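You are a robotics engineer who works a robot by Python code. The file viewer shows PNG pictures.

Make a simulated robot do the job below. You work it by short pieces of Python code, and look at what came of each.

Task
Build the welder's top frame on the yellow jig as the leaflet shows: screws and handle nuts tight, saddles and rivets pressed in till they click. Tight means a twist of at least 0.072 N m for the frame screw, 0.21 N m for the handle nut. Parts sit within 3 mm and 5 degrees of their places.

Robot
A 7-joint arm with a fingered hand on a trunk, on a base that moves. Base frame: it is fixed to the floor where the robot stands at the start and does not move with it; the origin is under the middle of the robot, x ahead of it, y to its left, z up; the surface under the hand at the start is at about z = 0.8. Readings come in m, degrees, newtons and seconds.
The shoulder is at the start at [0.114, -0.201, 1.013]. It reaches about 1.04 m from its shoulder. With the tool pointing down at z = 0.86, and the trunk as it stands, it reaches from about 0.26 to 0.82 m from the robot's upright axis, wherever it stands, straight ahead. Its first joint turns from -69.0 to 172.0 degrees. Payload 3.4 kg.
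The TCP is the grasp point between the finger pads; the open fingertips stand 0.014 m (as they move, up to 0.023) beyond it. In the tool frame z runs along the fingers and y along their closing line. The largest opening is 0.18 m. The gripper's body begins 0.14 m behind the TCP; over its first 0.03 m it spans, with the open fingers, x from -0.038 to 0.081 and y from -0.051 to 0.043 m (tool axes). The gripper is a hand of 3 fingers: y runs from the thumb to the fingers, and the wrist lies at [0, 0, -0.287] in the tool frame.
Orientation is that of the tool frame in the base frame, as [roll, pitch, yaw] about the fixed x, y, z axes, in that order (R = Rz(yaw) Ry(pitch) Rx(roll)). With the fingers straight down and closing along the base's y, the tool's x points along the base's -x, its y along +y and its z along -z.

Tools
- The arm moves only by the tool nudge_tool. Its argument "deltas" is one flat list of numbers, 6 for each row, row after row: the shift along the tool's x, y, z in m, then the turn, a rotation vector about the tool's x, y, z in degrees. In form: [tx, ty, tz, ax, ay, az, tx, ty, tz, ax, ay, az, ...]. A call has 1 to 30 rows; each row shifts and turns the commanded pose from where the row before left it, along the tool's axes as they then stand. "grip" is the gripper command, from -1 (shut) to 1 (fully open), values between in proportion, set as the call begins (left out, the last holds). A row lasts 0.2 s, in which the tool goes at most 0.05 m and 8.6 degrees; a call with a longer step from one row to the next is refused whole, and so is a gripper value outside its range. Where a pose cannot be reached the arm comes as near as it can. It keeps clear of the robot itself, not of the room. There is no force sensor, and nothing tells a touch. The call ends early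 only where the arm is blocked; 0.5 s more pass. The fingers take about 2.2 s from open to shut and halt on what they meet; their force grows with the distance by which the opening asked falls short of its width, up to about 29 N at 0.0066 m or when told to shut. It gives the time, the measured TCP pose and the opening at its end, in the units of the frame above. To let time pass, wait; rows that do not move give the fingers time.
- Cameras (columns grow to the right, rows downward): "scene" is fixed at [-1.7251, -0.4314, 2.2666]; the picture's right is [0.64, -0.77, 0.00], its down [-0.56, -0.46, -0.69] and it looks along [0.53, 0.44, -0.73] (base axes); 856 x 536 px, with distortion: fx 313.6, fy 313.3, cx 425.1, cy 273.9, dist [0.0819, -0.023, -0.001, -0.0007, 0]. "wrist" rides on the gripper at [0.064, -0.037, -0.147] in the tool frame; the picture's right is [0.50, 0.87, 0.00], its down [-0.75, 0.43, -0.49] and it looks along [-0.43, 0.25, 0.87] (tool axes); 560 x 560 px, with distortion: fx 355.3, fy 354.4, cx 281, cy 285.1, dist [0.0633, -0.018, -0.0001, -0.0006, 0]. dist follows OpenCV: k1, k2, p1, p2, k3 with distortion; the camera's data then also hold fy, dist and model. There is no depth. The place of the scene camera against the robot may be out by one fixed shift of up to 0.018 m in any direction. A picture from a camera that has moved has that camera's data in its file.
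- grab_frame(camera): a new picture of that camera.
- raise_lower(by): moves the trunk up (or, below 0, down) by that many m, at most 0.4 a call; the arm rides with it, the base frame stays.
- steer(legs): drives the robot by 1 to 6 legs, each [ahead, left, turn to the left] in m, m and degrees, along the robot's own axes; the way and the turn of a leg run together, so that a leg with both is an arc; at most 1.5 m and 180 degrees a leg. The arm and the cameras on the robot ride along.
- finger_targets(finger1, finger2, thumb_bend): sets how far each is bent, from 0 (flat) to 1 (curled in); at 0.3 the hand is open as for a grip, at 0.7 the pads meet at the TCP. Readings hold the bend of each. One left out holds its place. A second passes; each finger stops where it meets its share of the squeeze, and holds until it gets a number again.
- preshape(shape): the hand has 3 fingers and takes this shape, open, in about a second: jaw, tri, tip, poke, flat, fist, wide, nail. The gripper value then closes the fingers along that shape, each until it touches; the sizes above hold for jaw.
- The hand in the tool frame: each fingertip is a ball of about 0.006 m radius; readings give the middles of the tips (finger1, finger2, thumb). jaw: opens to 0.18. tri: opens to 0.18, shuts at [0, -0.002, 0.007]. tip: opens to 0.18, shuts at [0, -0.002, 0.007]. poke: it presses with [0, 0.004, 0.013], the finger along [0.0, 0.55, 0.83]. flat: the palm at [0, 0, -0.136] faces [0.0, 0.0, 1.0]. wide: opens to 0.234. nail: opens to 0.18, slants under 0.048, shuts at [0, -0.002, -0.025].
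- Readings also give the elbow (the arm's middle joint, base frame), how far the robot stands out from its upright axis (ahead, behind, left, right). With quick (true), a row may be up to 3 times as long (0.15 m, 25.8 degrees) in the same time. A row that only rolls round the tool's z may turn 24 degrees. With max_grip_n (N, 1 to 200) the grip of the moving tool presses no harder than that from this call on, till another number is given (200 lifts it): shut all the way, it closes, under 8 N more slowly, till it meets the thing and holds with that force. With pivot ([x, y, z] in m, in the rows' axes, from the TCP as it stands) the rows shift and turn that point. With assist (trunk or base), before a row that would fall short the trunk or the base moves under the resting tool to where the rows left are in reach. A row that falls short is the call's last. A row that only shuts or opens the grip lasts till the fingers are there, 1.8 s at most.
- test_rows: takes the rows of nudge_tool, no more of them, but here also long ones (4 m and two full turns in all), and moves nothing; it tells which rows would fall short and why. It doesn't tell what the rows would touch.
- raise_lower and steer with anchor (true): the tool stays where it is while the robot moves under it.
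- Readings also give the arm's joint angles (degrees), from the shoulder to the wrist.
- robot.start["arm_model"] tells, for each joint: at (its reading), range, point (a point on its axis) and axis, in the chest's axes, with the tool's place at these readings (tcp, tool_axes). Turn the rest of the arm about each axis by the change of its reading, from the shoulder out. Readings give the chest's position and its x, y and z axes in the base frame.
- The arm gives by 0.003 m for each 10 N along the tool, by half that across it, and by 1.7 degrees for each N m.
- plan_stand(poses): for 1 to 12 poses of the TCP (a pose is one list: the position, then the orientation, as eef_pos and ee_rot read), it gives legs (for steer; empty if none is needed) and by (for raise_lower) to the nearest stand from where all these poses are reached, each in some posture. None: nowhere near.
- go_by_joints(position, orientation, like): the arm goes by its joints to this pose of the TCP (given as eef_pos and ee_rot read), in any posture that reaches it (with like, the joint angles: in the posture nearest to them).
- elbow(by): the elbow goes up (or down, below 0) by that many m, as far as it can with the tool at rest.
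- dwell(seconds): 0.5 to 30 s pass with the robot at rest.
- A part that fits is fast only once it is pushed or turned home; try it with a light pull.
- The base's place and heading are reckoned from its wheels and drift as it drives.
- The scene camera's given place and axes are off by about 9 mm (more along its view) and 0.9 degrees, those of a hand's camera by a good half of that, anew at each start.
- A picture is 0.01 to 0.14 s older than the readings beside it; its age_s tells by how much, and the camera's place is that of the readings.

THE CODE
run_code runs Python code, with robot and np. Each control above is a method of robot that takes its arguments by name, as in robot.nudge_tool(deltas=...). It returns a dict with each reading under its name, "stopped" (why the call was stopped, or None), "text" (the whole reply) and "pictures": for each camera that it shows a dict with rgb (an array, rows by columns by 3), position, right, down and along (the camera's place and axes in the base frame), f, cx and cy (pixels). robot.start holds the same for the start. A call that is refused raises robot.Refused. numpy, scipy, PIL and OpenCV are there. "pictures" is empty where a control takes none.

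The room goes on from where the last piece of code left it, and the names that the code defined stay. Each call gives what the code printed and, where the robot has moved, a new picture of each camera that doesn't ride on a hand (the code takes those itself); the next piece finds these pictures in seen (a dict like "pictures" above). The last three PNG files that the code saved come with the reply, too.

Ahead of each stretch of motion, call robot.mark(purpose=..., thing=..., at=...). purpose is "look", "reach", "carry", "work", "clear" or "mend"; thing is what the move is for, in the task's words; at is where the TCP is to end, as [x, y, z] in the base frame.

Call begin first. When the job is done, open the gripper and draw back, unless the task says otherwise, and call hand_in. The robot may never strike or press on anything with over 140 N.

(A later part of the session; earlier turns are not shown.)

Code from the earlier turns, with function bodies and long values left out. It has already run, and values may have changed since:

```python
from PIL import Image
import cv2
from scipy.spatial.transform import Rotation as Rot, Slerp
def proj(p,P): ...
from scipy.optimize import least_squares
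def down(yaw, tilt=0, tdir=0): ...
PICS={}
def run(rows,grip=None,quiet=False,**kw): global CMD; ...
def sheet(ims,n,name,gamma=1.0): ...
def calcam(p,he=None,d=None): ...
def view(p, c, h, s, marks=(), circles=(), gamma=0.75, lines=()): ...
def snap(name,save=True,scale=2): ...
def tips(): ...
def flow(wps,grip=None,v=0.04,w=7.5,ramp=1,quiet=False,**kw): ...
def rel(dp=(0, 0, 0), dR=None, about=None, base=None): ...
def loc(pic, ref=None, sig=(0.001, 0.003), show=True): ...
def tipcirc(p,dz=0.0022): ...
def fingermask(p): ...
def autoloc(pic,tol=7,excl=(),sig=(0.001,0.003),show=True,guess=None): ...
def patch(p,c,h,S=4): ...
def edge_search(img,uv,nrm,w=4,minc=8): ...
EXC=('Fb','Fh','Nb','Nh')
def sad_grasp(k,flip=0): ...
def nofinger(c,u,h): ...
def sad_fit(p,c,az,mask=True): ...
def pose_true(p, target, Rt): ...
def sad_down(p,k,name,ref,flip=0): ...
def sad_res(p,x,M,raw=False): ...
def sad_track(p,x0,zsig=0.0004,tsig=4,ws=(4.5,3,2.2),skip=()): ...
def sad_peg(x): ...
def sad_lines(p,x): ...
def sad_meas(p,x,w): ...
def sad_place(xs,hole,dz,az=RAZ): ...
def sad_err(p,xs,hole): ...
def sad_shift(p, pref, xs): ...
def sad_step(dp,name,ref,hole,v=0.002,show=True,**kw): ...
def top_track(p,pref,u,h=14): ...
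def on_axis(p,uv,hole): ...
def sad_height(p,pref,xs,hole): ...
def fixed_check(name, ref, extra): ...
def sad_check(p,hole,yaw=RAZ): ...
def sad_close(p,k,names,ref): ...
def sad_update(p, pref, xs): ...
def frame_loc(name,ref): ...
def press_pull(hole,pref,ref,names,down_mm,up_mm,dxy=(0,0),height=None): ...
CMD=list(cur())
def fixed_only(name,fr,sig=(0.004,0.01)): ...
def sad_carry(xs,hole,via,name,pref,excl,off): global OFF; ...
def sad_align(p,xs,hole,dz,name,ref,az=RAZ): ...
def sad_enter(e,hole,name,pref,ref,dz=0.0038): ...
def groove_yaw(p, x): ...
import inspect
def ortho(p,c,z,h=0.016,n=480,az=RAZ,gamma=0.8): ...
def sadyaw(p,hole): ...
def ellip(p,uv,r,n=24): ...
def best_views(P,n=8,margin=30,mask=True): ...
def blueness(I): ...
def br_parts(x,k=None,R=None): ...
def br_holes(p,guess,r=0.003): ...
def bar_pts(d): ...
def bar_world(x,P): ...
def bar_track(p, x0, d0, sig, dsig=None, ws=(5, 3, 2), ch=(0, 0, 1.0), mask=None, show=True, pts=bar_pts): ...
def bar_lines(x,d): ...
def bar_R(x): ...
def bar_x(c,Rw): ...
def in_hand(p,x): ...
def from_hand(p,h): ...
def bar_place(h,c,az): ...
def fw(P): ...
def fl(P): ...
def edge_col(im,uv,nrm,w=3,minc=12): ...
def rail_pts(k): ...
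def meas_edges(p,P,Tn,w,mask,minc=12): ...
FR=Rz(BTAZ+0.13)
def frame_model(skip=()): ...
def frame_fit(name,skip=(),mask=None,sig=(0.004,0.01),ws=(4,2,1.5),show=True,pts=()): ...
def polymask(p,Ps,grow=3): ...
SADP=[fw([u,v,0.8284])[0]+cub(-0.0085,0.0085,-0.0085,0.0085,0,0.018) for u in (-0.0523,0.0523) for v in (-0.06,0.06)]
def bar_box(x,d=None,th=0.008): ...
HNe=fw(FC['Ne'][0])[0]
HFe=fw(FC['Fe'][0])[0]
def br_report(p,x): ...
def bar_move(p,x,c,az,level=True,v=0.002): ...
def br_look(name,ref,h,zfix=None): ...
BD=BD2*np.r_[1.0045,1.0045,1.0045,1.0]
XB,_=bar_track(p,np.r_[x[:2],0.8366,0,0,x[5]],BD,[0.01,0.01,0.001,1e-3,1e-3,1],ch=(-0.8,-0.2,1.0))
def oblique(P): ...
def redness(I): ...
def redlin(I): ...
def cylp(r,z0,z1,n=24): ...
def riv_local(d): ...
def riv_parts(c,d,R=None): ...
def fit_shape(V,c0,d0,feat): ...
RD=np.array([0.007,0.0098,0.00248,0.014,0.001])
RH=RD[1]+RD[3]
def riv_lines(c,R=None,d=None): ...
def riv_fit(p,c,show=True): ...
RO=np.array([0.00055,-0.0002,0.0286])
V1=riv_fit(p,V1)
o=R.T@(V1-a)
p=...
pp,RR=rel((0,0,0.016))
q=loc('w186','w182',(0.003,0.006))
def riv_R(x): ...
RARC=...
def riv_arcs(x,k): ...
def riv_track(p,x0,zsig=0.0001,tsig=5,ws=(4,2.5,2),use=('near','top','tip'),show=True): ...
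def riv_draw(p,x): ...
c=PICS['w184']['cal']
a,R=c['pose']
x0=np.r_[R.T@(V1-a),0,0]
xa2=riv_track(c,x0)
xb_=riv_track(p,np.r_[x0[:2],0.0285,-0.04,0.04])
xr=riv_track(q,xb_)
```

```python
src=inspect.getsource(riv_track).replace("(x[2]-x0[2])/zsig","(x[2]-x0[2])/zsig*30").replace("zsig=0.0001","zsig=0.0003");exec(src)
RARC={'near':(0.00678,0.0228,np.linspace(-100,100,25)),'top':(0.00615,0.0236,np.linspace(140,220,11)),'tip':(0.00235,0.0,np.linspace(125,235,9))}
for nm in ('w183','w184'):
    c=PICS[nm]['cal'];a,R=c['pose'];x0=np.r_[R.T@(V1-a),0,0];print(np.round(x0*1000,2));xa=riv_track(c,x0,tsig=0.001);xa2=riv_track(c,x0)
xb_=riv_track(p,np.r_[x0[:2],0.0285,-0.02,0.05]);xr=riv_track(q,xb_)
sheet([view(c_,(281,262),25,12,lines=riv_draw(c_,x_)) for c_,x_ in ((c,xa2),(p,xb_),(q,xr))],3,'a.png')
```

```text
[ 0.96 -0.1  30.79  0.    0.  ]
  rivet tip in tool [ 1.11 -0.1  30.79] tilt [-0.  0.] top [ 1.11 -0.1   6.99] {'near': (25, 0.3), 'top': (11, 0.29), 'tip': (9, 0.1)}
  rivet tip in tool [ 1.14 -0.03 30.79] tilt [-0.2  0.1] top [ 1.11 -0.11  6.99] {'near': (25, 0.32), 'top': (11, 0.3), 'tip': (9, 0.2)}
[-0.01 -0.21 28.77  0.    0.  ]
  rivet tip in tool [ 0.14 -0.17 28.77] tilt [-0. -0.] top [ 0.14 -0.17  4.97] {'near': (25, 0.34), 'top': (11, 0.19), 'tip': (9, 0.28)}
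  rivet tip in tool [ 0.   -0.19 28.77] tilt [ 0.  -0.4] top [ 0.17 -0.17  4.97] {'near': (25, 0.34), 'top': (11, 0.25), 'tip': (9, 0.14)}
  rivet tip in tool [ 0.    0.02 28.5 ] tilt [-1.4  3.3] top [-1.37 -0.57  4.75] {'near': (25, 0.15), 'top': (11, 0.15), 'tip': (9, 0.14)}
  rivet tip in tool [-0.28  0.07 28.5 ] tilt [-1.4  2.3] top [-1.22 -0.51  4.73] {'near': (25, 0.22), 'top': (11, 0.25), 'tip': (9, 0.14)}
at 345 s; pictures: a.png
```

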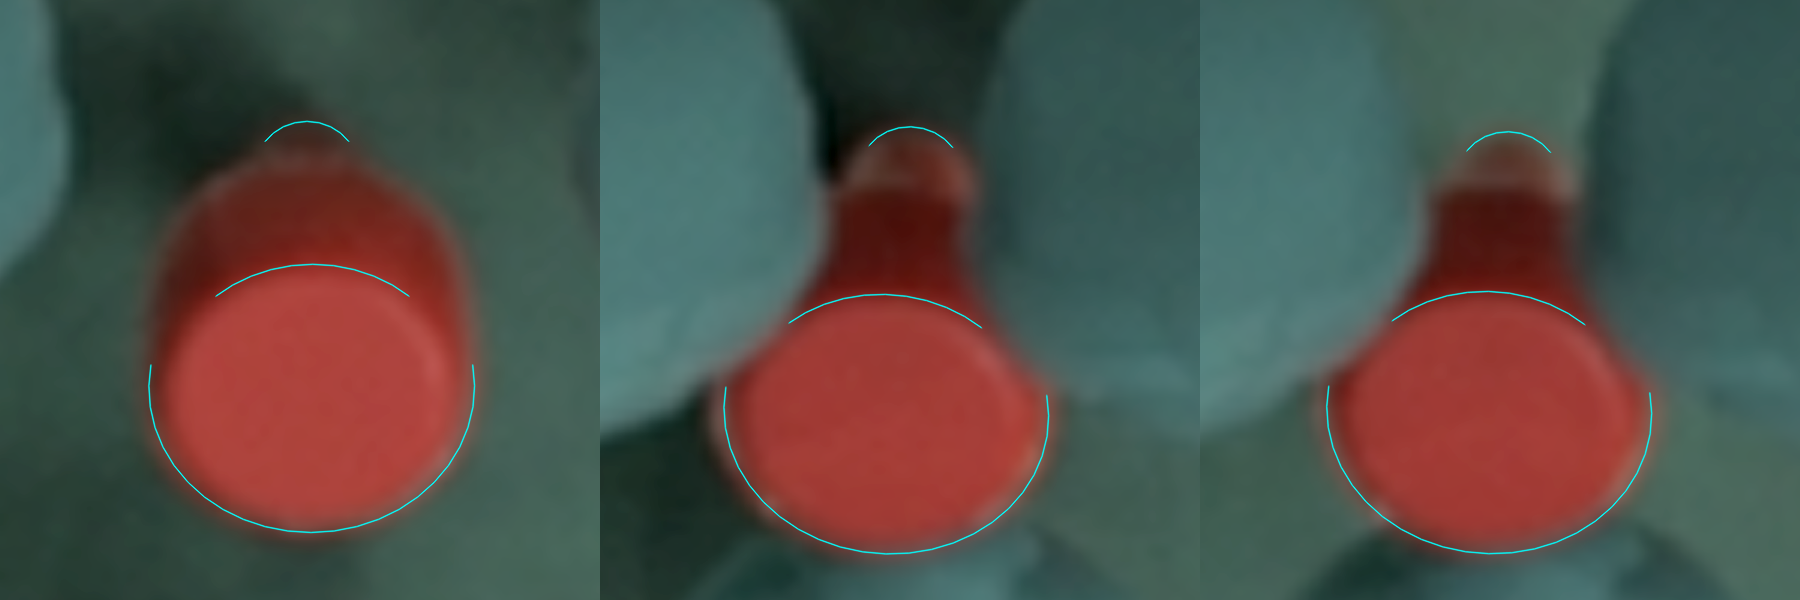

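```python
def riv_place(x,tip,yaw):
    R0=down(yaw);n=R0@riv_R(x)[:,2];ax=np.cross(n,[0,0,1.]);Rh=Rot.from_rotvec(ax/np.linalg.norm(ax)*np.arcsin(np.linalg.norm(ax))).as_matrix()@R0;return np.array(tip)-Rh@x[:3],Rh
def br_hole(x,s): return bar_world(x,np.array([[s*BD[2],0,0]]))[0]
def riv_look(name,ref,xr,s,first=False,track=True,zsig=0.0003):
    global XB
    p=snap(name,False)
    if first: p=autoloc(name,tol=10,excl=EXC,sig=(0.004,0.008),show=False)
    else:
        q=PICS[ref];a0,R0=q['pose'];d=np.r_[q['cal']['pose'][0]-a0,Rot.from_matrix(q['cal']['pose'][1]@R0.T).as_rotvec()];p=PICS[name]['cal']=calcam(PICS[name],None,d)
    a,R=p['pose'];rm=polymask(p,[np.vstack(riv_parts(a+R@xr[:3],RD,R@riv_R(xr)))]+RIVS,3)
    p=frame_fit(name,skip=('Ne','Fe'),mask=fingermask(p)|rm|polymask(p,SADP+[bar_box(XB)],4),ws=(6,3,1.5))
    XB,_=bar_track(p,np.r_[XB[:2],0.8366,0,0,XB[5]],BD,[0.01,0.01,0.0002,3e-4,3e-4,1],ch=(-0.8,-0.2,1.0),mask=fingermask(p)|rm)
    print('  brace holes - rail holes: near',np.round((br_hole(XB,-1)-HNe)@FR*1000,2),'far',np.round((br_hole(XB,1)-HFe)@FR*1000,2))
    if track: xr=riv_track(p,xr,zsig=zsig,use=('near','top','tip') if track is True else track,tsig=5 if track is True else 0.3)
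    a,R=p['pose'];tip=a+R@xr[:3];H=HFe if s>0 else HNe
    print('  tip - brace hole (u,v,z)',np.round((tip-br_hole(XB,s))@FR*1000,2),'tip - rail hole',np.round((tip-H)@FR*1000,2),'lean',np.round(np.degrees((R@riv_R(xr)[:,2])@FR)[:2],1))
    sheet([view(p,(281,255),35,9,lines=riv_draw(p,xr)+bar_lines(XB,BD)),view(p,(281,255),35,9)],2,'a.png');view(p,(280,280),280,2,lines=bar_lines(XB,BD)+[P for k,P,T_ in frame_model(('Ne','Fe'))]).save('b.png');return p,xr
RIVS=[]
T,Rh=riv_place(xr,np.r_[br_hole(XB,1)[:2],0.8366+0.0035],45);OFF=np.array([0.0012,0.0045,-0.0005])
wps=[(np.array([0.545,-0.08,0.88]),Rh,0.035),(np.array([0.558,0.01,0.902]),Rh,0.048),(np.array([0.54,0.125,0.90]),Rh,0.048),(T+[0,0,0.014],Rh,0.025),(T,Rh,0.008)]
flow(wps,v=0.048,w=8,ramp=1);tips()
p,xr=riv_look('w187',None,xr,1,first=True)
```

```text
t 347.1 pos [0.5333, 0.1474, 0.8687] rot [-178.4, 2.3, -135.1] w 0.0116 q [127.4, 55.5, -88.1, 117.9, -75.0, 98.6, 108.8] stop None
   meas-cmd mm [ 0.5  1.4 -0.4] deg [-0.13 -0.18 -0.14]
   tips [[7.4, 5.1, 6.9], [-10.6, 6.0, 6.3], [0.0, -12.8, 6.9]] bend [0.68, 0.67, 0.67] w 0.0116
w187 pose [0.5328 0.149  0.8688] yaw 44.77 tilt [2.86 0.29] | meas-cmd [ 0.   3.1 -0.3] [-0.33 -0.28 -0.2 ]
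  frame w187 [ 0.91  3.05 -1.55  0.1   0.68  0.01] true-cmd [ 0.9  6.1 -1.8] No:31/0.07 Ni:25/0.10 Fi:44/0.14 Fo:34/0.10 LHF:20/0.22 Lb:8/0.12 Lo:8/0.22
  bar [0.4835 0.1449 0.8368] tilt [ 0. -0.] az 7.19  {'h-1': (16, -0.23), 'h1': (2, -0.08), 'x-1': (8, 0.07), 'y-1': (37, -0.04), 'y1': (23, -0.08)} rms 0.24
  brace holes - rail holes: near [0.07 0.38 8.43] far [0.1  2.14 8.43]
  rivet tip in tool [-0.87  0.47 28.5 ] tilt [-2.6  0.6] top [-1.13 -0.62  4.73] {'near': (25, 0.38), 'top': (11, 0.27), 'tip': (9, 0.13)}
  tip - brace hole (u,v,z) [-0.13  1.83  1.96] tip - rail hole [-0.04  3.97 10.39] lean [-0.1 -1.8]
at 347 s; pictures: scene, a.png, b.png
```

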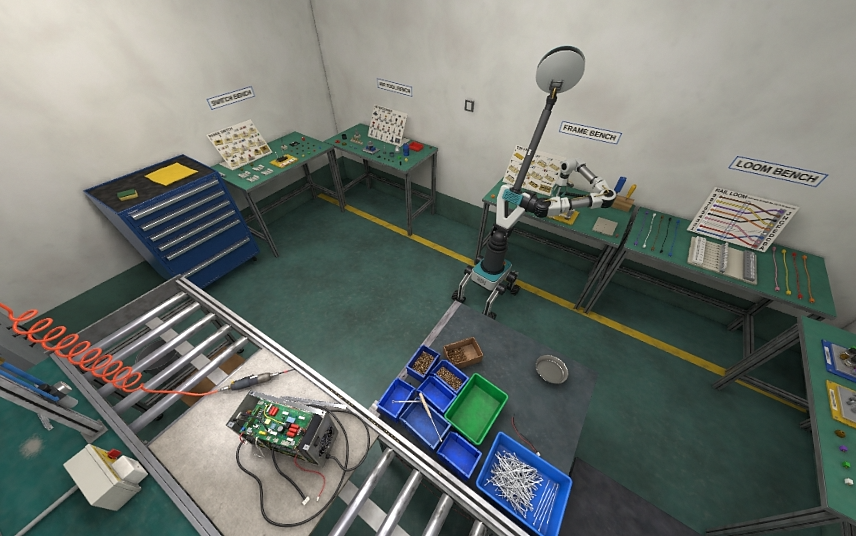

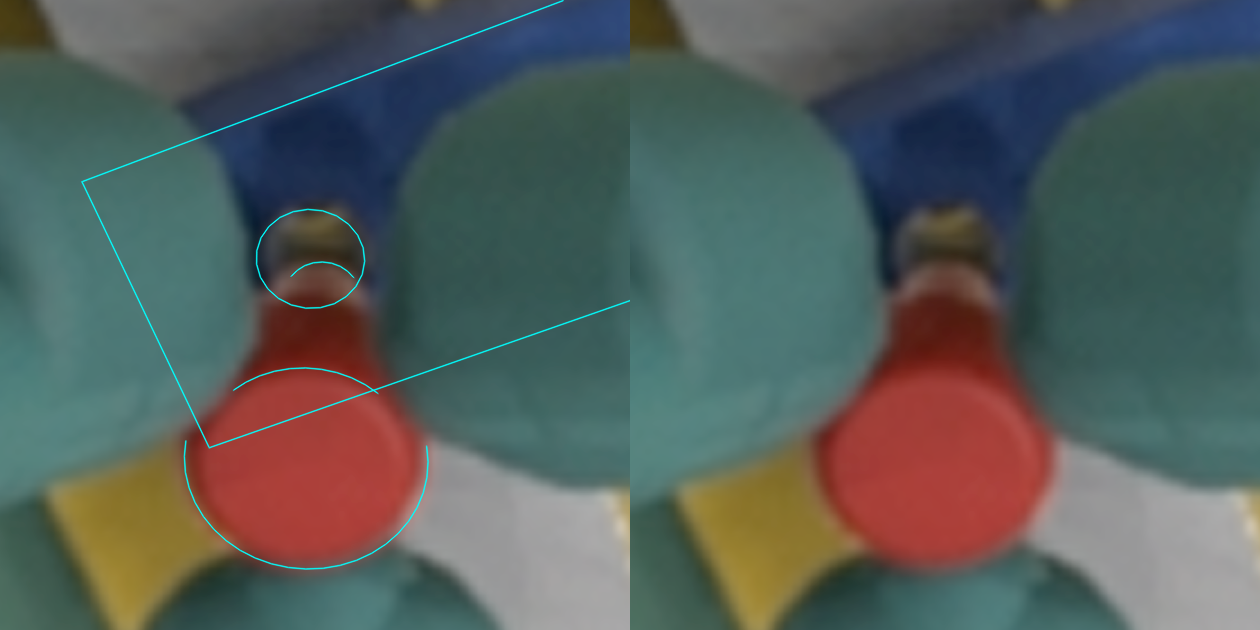

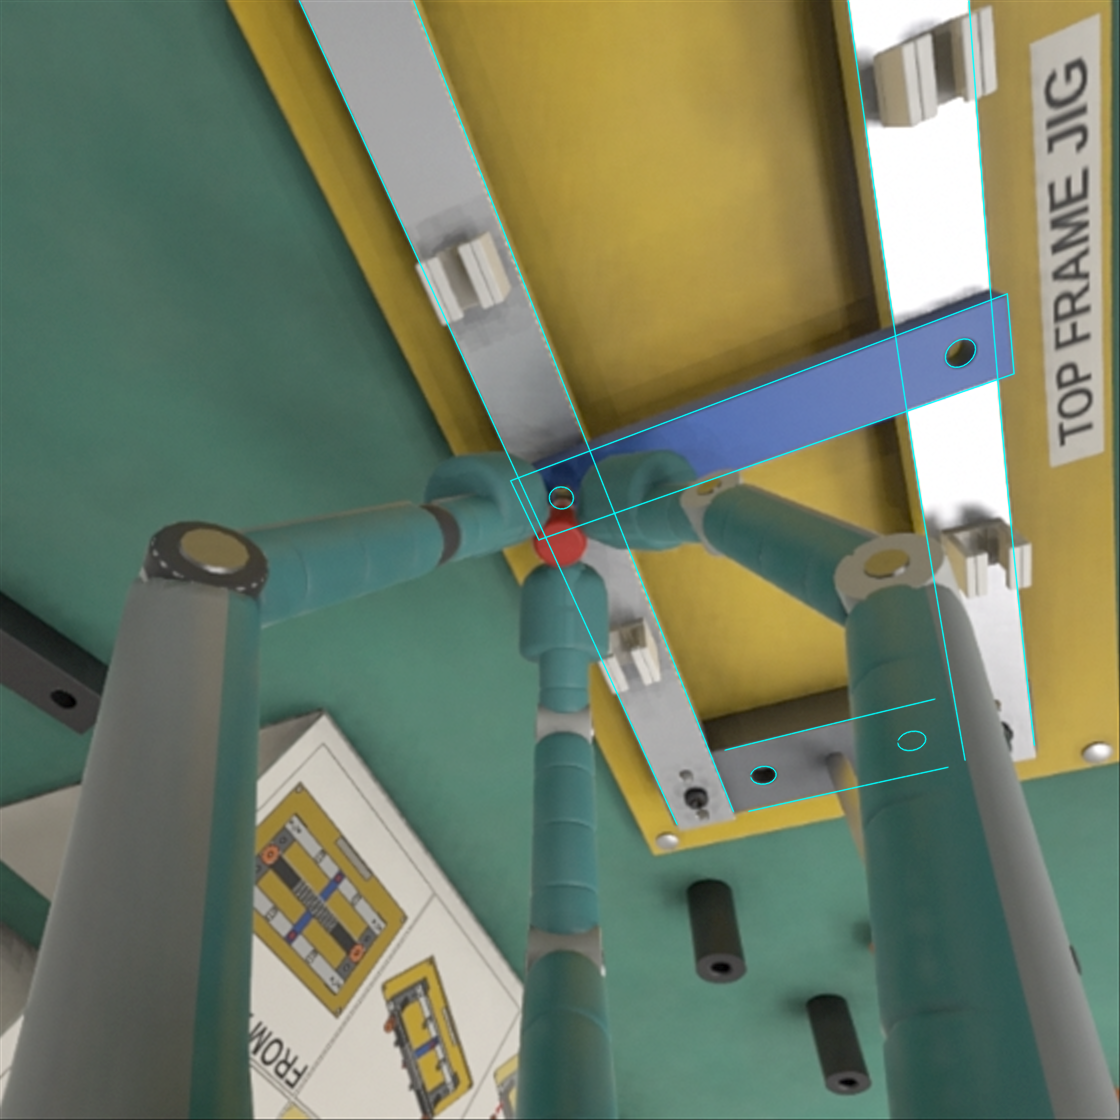

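```python
def riv_move(p,xr,tipT,up=1.0,v=0.002,via=()):
    a,R=p['pose'];tip=a+R@xr[:3];n=R@riv_R(xr)[:,2];dR=Rot.from_rotvec(up*np.cross(n,[0,0,1.])).as_matrix()
    flow([(CMD[0]+OFF+(np.array(t)+dR@(a-tip)-a),dR@CMD[1],v) for t in list(via)+[tipT]],ramp=0,quiet=True)
hb=br_hole(XB,1)
riv_move(p,xr,np.r_[hb[:2],0.8366+0.0012]+FR@[0,0.0001,0],up=0.6)
p,xr=riv_look('w188','w187',xr,1)
```

```text
w188 pose [0.5331 0.147  0.8684] yaw 44.95 tilt [ 2.74 -0.45] | meas-cmd [0.  2.2 0.3] [-0.   -0.09 -0.04]
  frame w188 [ 0.75  4.09 -1.52  0.05  0.62 -0.13] true-cmd [ 0.8  6.3 -1.2] No:33/0.08 Ni:24/0.08 Fi:43/0.12 Fo:36/0.10 LHF:20/0.14 Lb:8/0.16 Lo:7/0.16
  bar [0.4835 0.1449 0.8369] tilt [ 0. -0.] az 7.23  {'h-1': (16, -0.26), 'h1': (1, -0.17), 'x-1': (8, 0.07), 'y-1': (36, -0.05), 'y1': (22, -0.08)} rms 0.17
  brace holes - rail holes: near [0.1  0.34 8.49] far [0.12 2.18 8.49]
  rivet tip in tool [-0.92  0.13 28.5 ] tilt [-1.8  0.6] top [-1.15 -0.63  4.72] {'near': (25, 0.41), 'top': (11, 0.26), 'tip': (9, 0.15)}
  tip - brace hole (u,v,z) [0.03 0.17 1.53] tip - rail hole [ 0.15  2.35 10.02] lean [-0.5 -0.4]
at 348 s; pictures: scene, a.png, b.png
```

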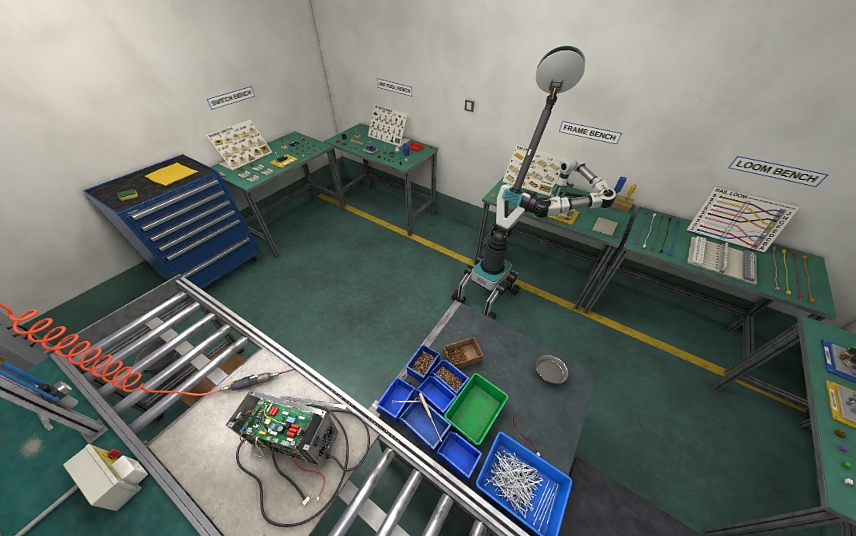

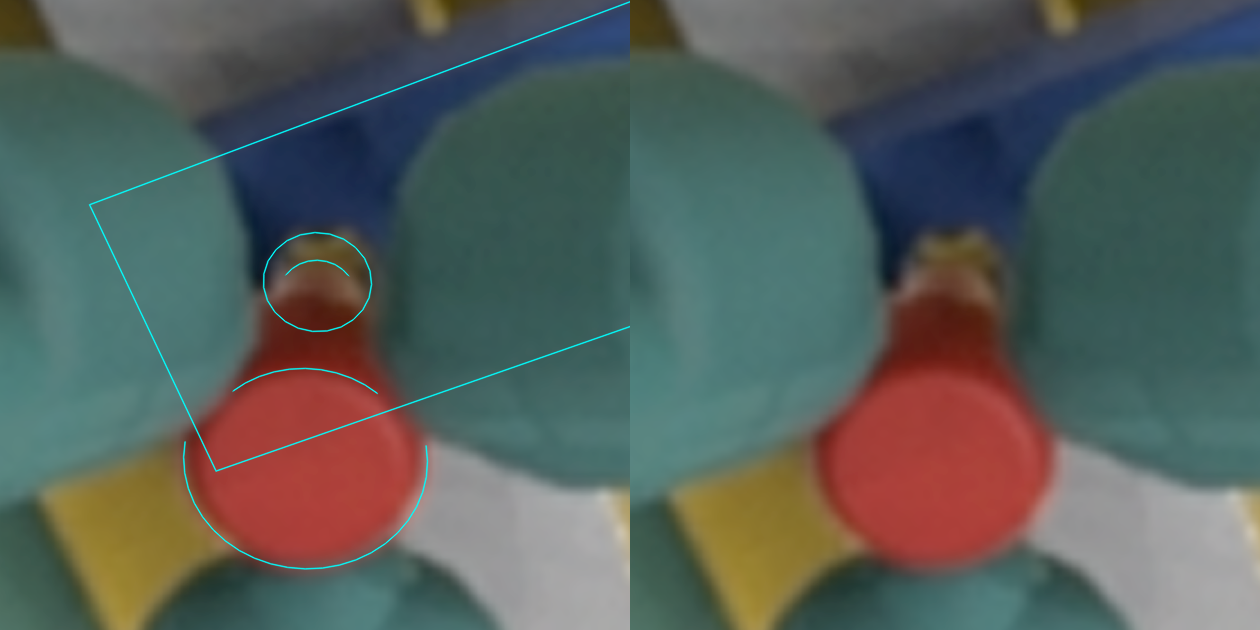

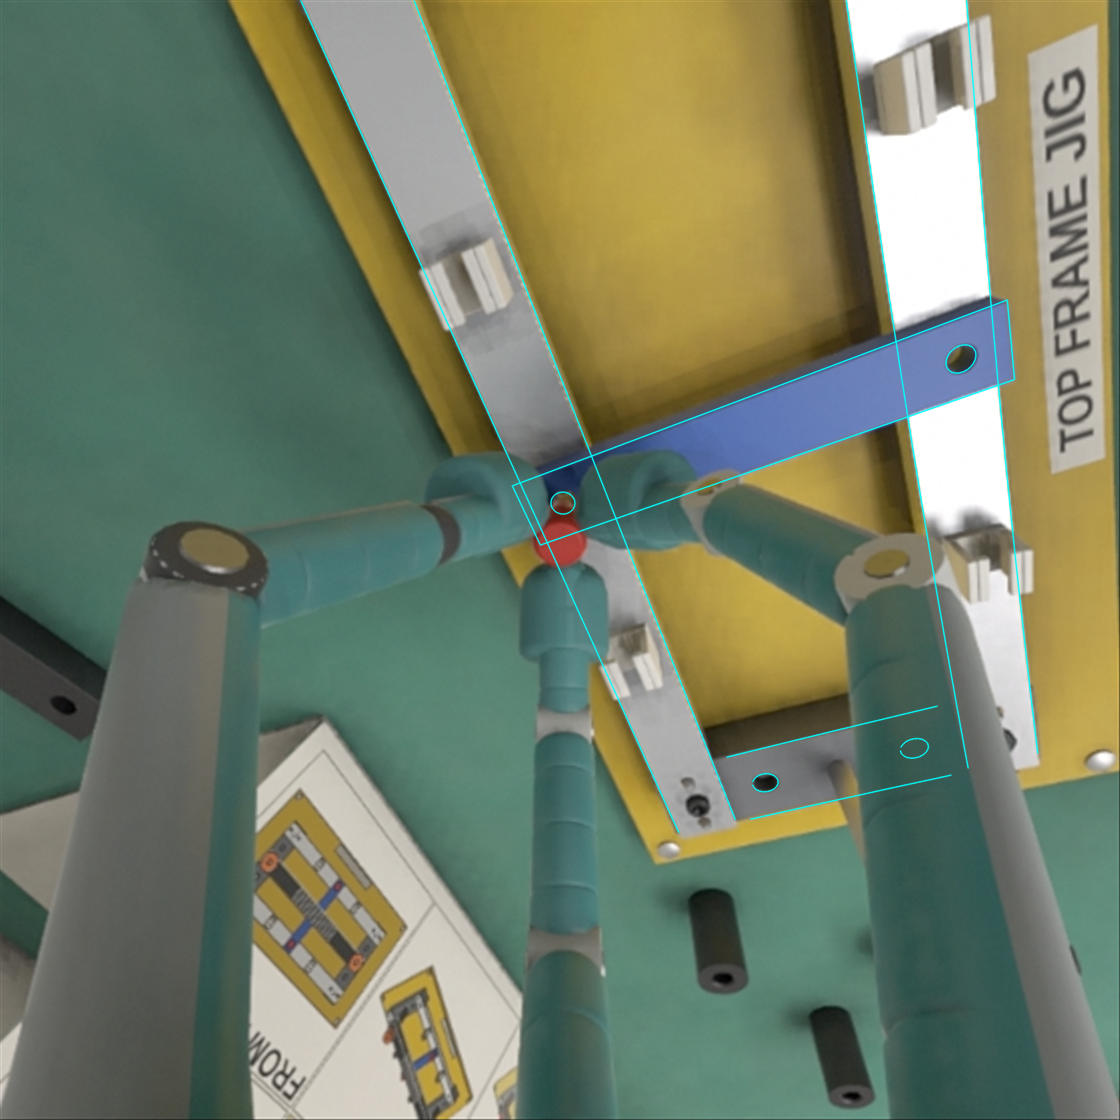

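```python
hb=br_hole(XB,1);HF2=HFe+FR@[0,0.00035,0]
riv_move(p,xr,np.r_[HF2[:2],0.8366-0.0062],up=0,v=0.0016,via=[np.r_[hb[:2],0.8366-0.0028]+FR@[0,0.0001,0]])
p,xr2=riv_look('w189','w188',xr,1,track=('near','top'));tips()
```

```text
w189 pose [0.533  0.1458 0.8635] yaw 44.78 tilt [ 2.84 -0.49] | meas-cmd [-0.1  3.1  3.5] [-0.03 -0.2  -0.21]
  frame w189 [ 0.87  3.97 -2.28 -0.04  0.8  -0.02] true-cmd [0.8 7.  1.2] No:34/0.11 Ni:25/0.14 Fi:42/0.13 Fo:35/0.07 LHF:20/0.16 Lb:8/0.22 Lo:7/0.16
  bar [0.4835 0.1453 0.8368] tilt [ 0. -0.] az 7.18  {'h-1': (16, -0.24), 'x-1': (8, -0.0), 'y-1': (29, -0.05), 'y1': (21, -0.05)} rms 0.22
  brace holes - rail holes: near [0.07 0.82 8.36] far [0.1  2.56 8.36]
  rivet tip in tool [-3.61  1.45 28.5 ] tilt [-1.8 -3. ] top [-2.36  0.69  4.75] {'near': (25, 0.03), 'top': (11, -0.2)}
  tip - brace hole (u,v,z) [ 1.27  1.17 -3.97] tip - rail hole [1.37 3.72 4.39] lean [-3.2 -2.5]
   tips [[7.5, 4.5, 6.8], [-8.7, 6.2, 6.0], [-0.4, -10.0, 6.1]] bend [0.69, 0.68, 0.67] w 0.0105
at 349 s; pictures: scene, a.png, b.png
```

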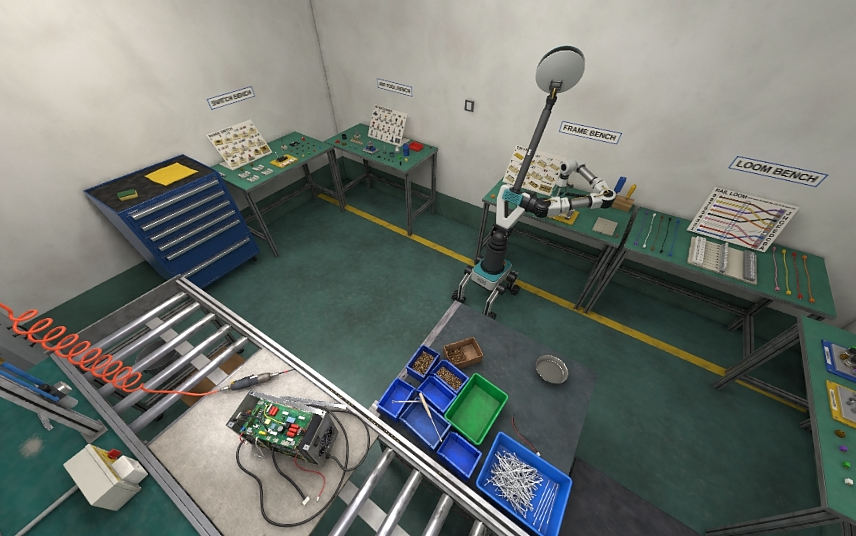

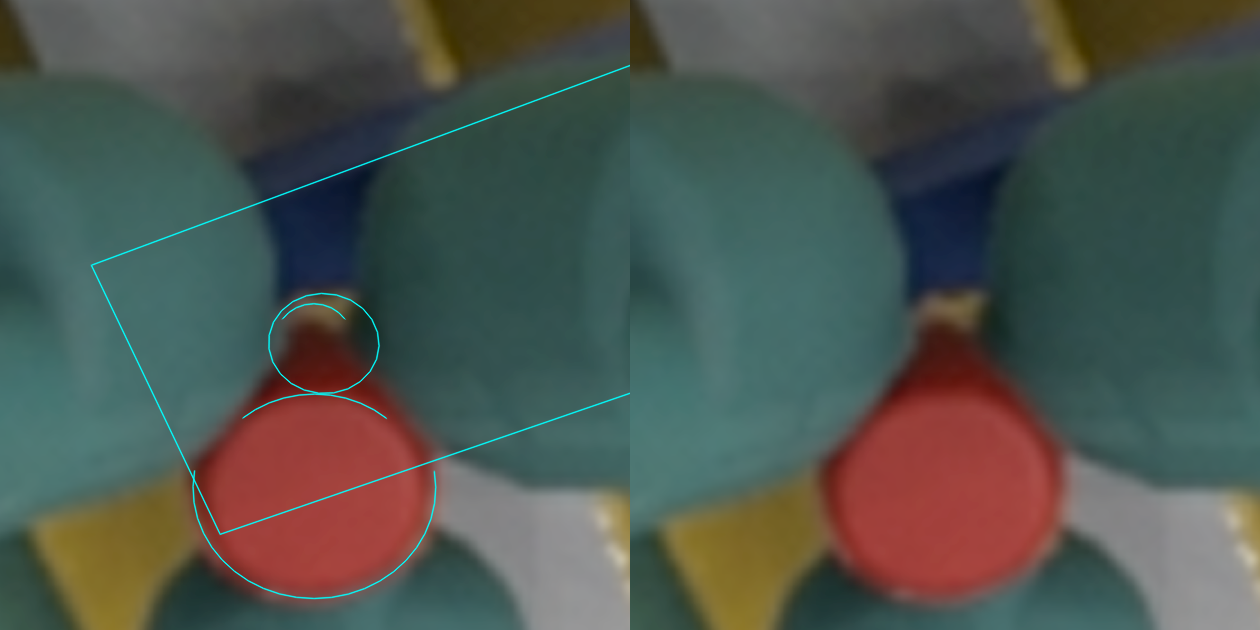

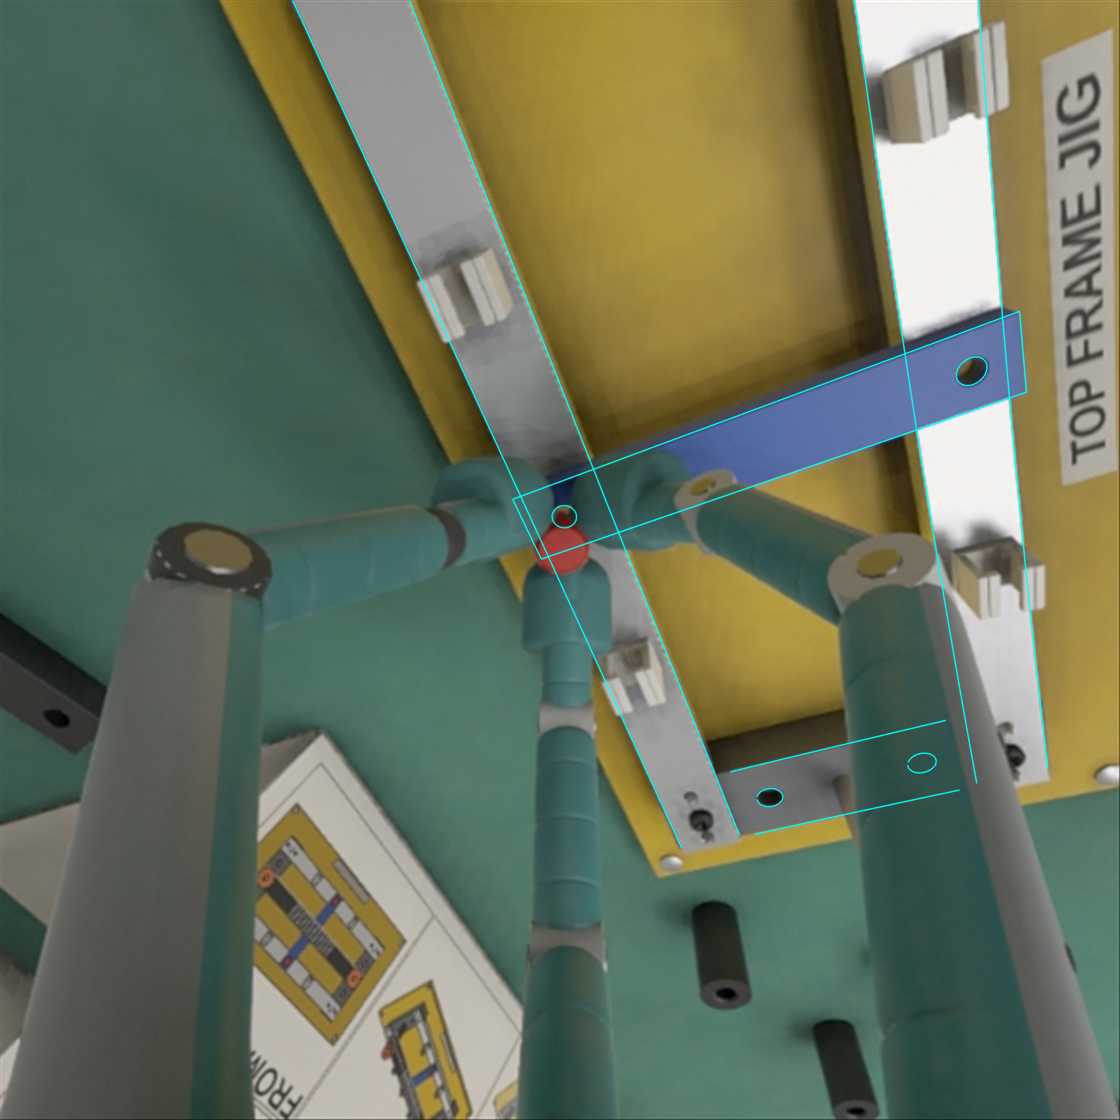

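```python
a,R=p['pose'];print(a, PICS['w188']['cal']['pose'][0])
zt=(R.T@(np.r_[br_hole(XB,1)[:2],0.8368]-a));print('hole in tool',np.round(zt*1000,2))
for z in (0.0245,0.0255,0.0265):
    x_=riv_track(p,np.r_[xr[:2],z,xr[3:]],use=('near','top'),tsig=0.001)
print(np.round(PICS['w188']['tips']*1000,1).tolist(),np.round(PICS['w189']['tips']*1000,1).tolist())
sheet([view(c_,(281,260),22,14,gamma=0.7) for c_ in (PICS['w187']['cal'],PICS['w188']['cal'],p)],3,'a.png')
```

```text
[0.5339 0.1498 0.8613] [0.5338 0.1511 0.8669]
hole in tool [-1.96  1.19 24.47]
  rivet tip in tool [-0.37  0.27 24.5 ] tilt [-1.8  0.6] top [-0.6  -0.5   0.71] {'near': (25, 0.09), 'top': (11, -0.24)}
  rivet tip in tool [-0.82  0.56 25.5 ] tilt [-1.8  0.6] top [-1.05 -0.2   1.71] {'near': (25, 0.06), 'top': (11, -0.31)}
  rivet tip in tool [-1.27  0.86 26.5 ] tilt [-1.8  0.6] top [-1.5   0.1   2.71] {'near': (25, 0.03), 'top': (11, -0.38)}
[[7.4, 5.1, 6.9], [-10.6, 6.0, 6.3], [0.0, -12.8, 6.9]] [[7.5, 4.5, 6.8], [-8.7, 6.2, 6.0], [-0.4, -10.0, 6.1]]
at 349 s; pictures: a.png
```

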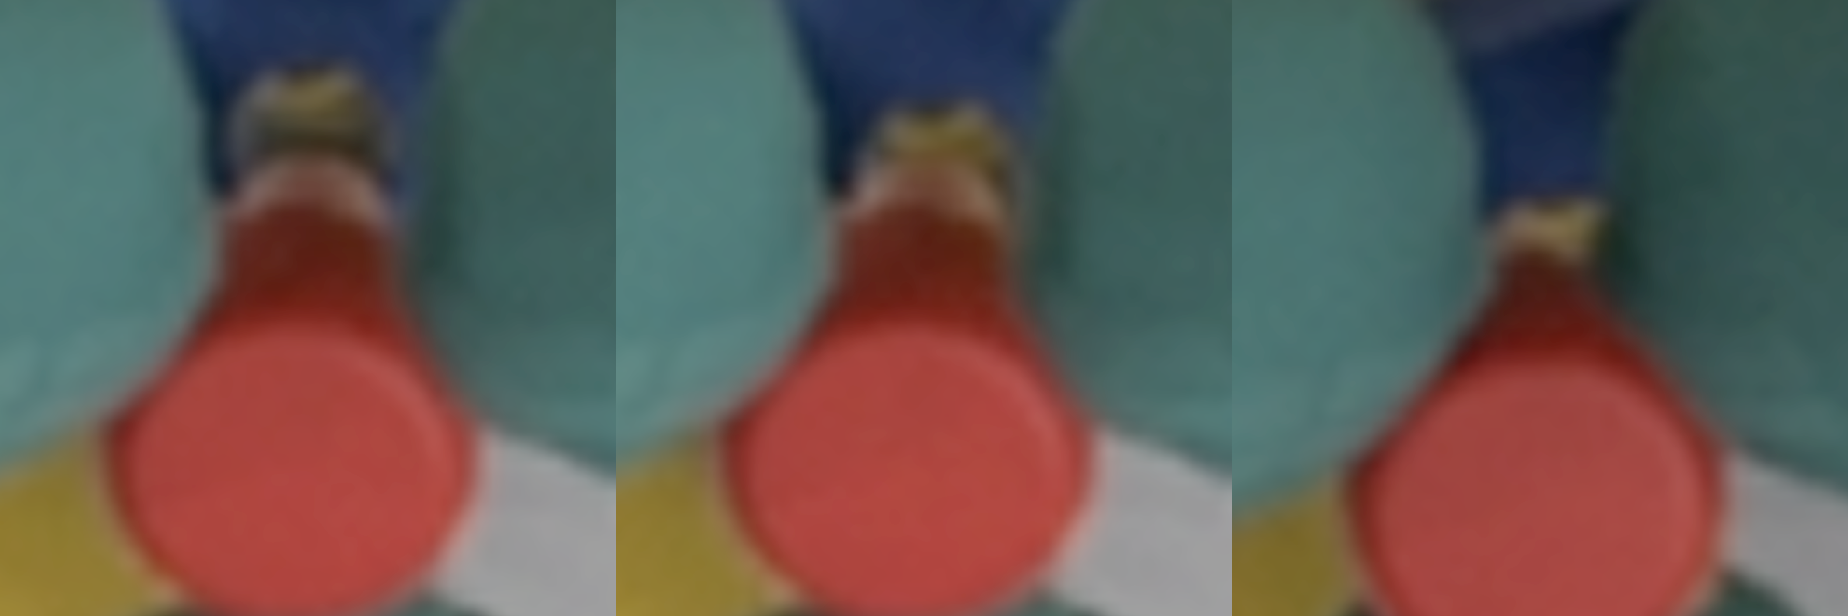

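```python
robot.mark(purpose='mend',thing='rivet',at=[0.534,0.150,0.8655])
pp,RR=rel((0,0,0.007));flow([(pp,RR,0.003)],ramp=0,quiet=True);tips()
p,xr2=riv_look('w190','w189',np.r_[-0.002,0.0012,0.0253,-0.06,-0.06],1,track=('near','top'))
sheet([view(c_,(281,260),22,14,gamma=0.7) for c_ in (PICS['w188']['cal'],PICS['w189']['cal'],p)],3,'c.png')
```

```text
tips [[7.5, 4.5, 6.8], [-9.6, 6.2, 7.1], [-0.4, -10.0, 6.1]] bend [0.69, 0.68, 0.67] w 0.0101
w190 pose [0.5329 0.1453 0.8672] yaw 44.90 tilt [ 2.51 -0.48] | meas-cmd [-0.3  2.5  0.1] [-0.03  0.13 -0.1 ]
  frame w190 [ 1.54  3.82 -1.83 -0.12  0.53 -0.15] true-cmd [ 1.3  6.3 -1.7] No:34/0.09 Ni:24/0.11 Fi:48/0.17 Fo:35/0.08 LHF:20/0.20 Lb:8/0.20 Lo:7/0.19
  bar [0.4838 0.1449 0.8367] tilt [ 0. -0.] az 6.59  {'h-1': (16, -0.24), 'x-1': (8, 0.06), 'y-1': (31, -0.05), 'y1': (22, -0.1)} rms 0.21
  brace holes - rail holes: near [0.35 0.89 8.29] far [0.38 1.56 8.29]
  rivet tip in tool [-0.14 -0.16 25.3 ] tilt [-1.8  1.8] top [-0.91 -0.92  1.52] {'near': (25, 0.2), 'top': (10, 0.19)}
  tip - brace hole (u,v,z) [-0.47 -1.97  3.39] tip - rail hole [-0.09 -0.41 11.68] lean [0.7 0.5]
at 350 s; pictures: scene, a.png, b.png, c.png
```

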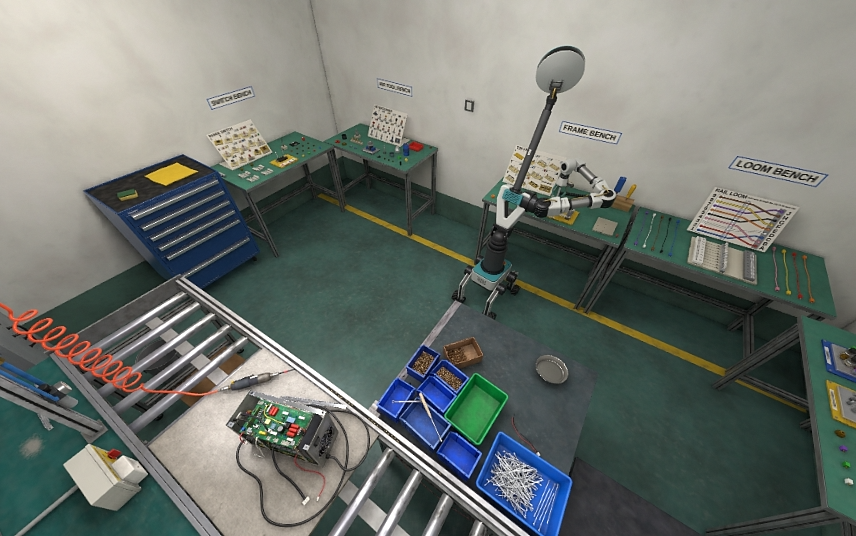

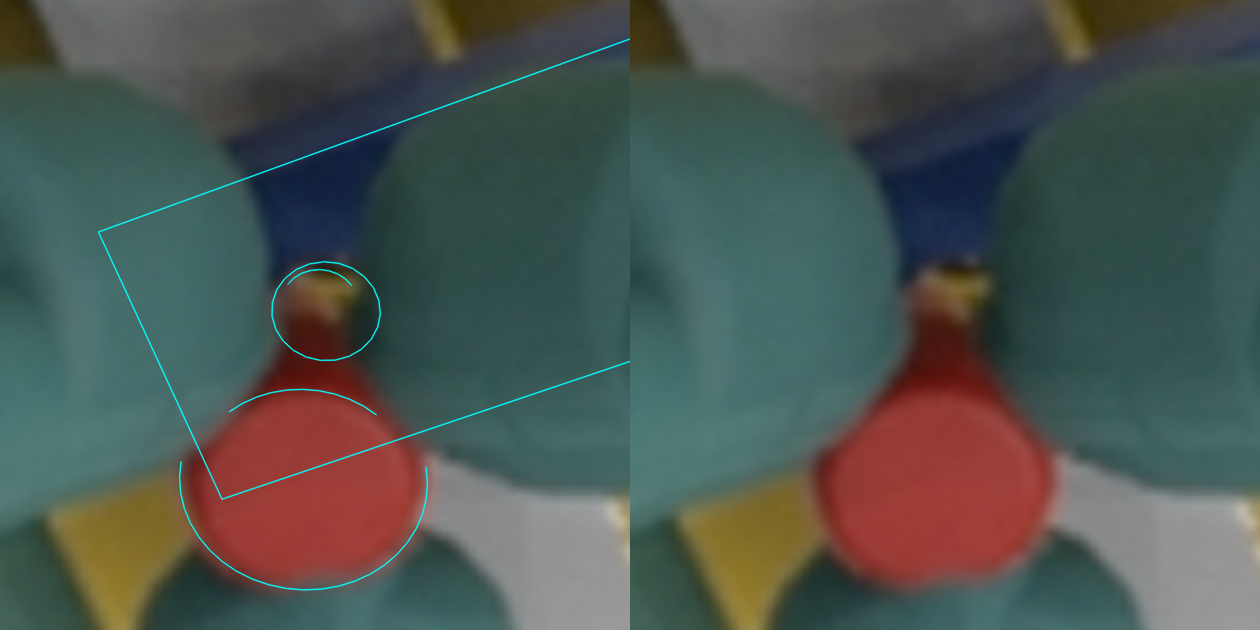

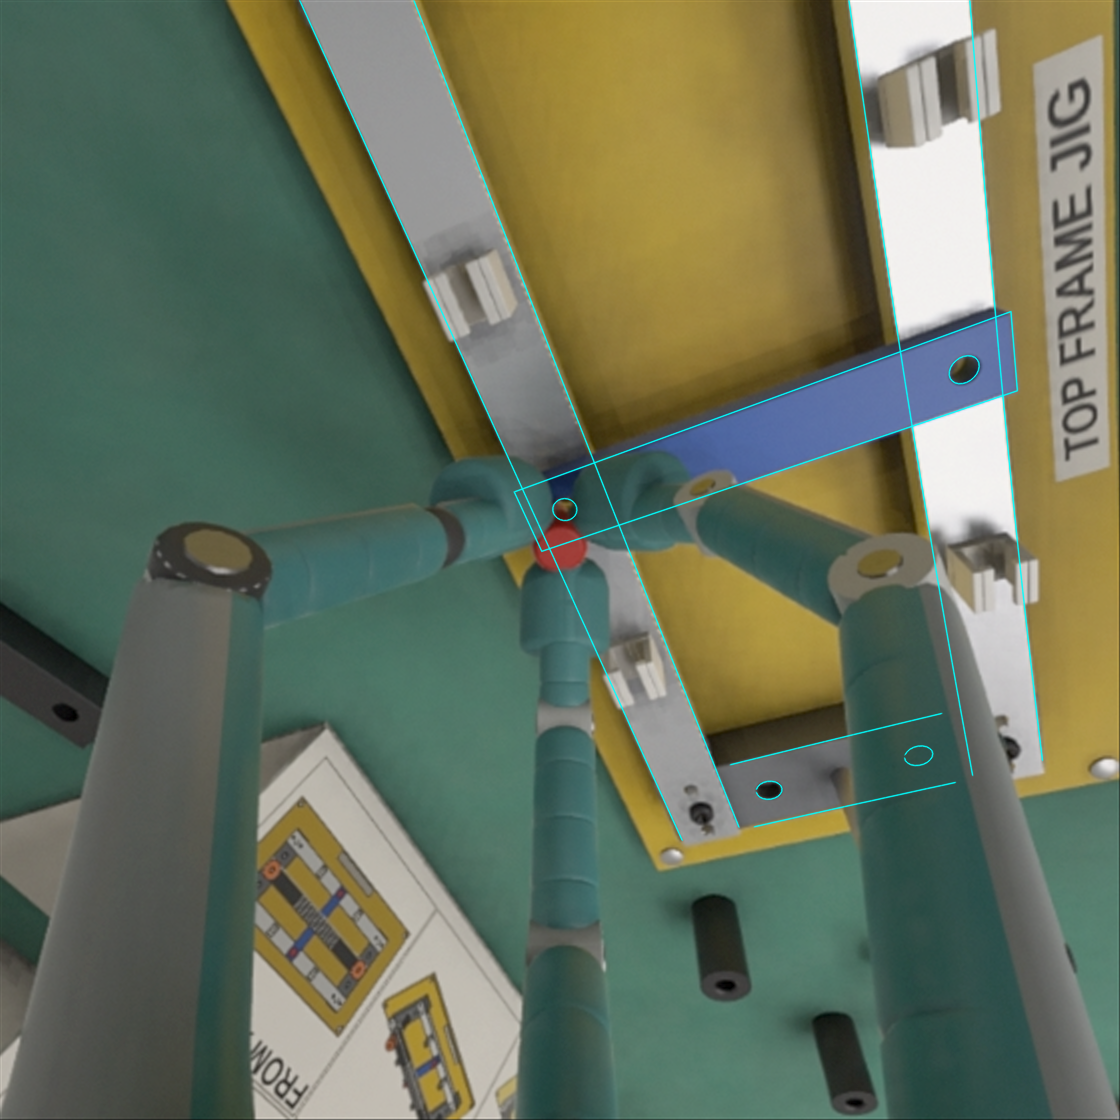

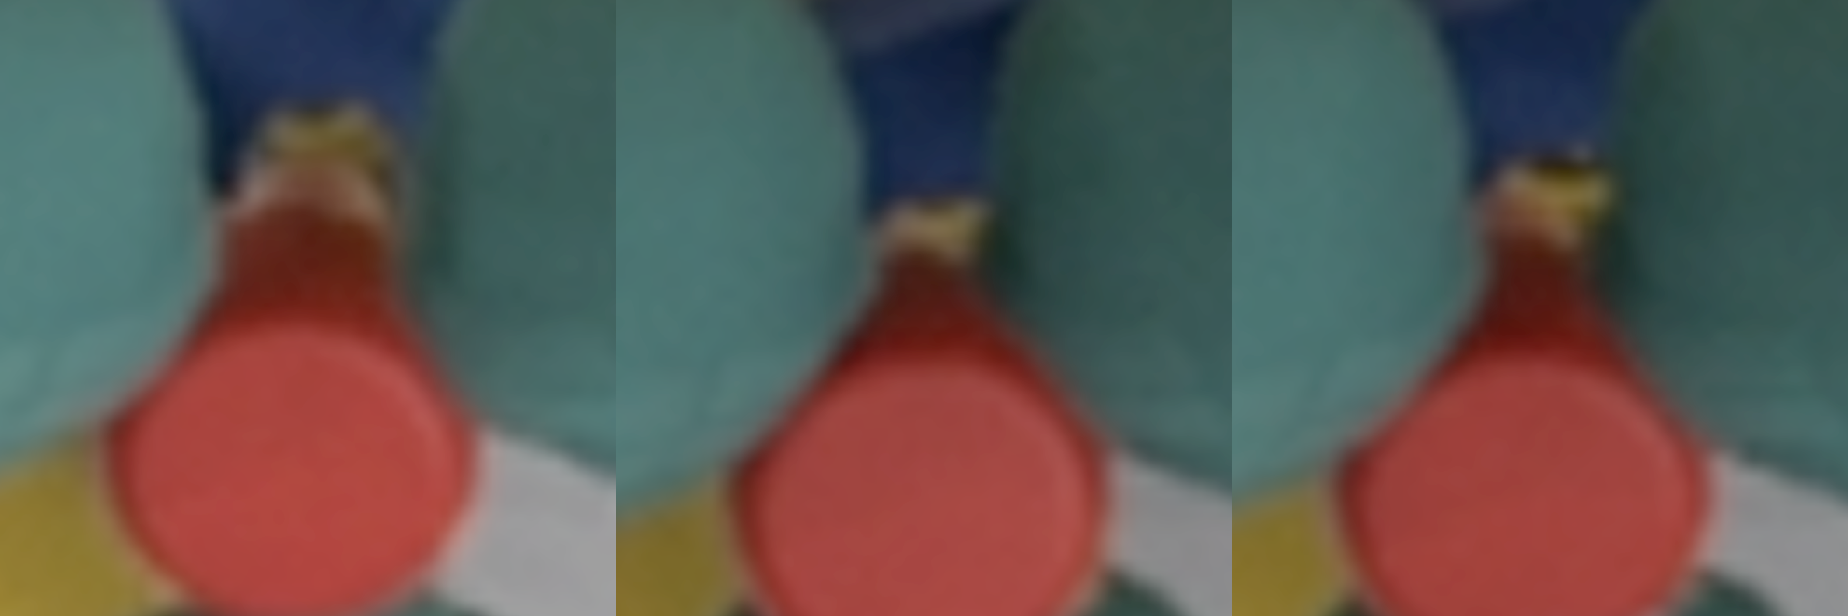

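```python
def hue_img(c,ctr,h,s):
    I=patch(c,ctr,h,s);r=(I[...,0]-I[...,1])/(I[...,0]+I[...,1]+10);return Image.fromarray(cv2.applyColorMap(np.clip((r+0.3)/0.9*255,0,255).astype(np.uint8),cv2.COLORMAP_JET)[...,::-1].copy())
# several frames averaged against grain
def snapavg(name,n=6):
    I=[PICS[name]['rgb'].astype(float)]+[robot.grab_frame(camera='wrist')['pictures']['wrist']['rgb'].astype(float) for i in range(n)]
    print('frame spread',np.round([np.abs(i-I[0]).mean() for i in I[1:]],2));return np.mean(I,0)
avg=snapavg('w190')
cs_=[PICS[k]['cal'] for k in ('w186','w188','w189','w190')]
sheet([view(c_,(281,266),24,9,gamma=0.6) for c_ in cs_]+[hue_img(c_,(281,266),24,9) for c_ in cs_],4,'a.png')
```

```text
frame spread [ 8.24  8.36 13.09  1.41  8.79  5.35]
at 350 s; pictures: a.png
```

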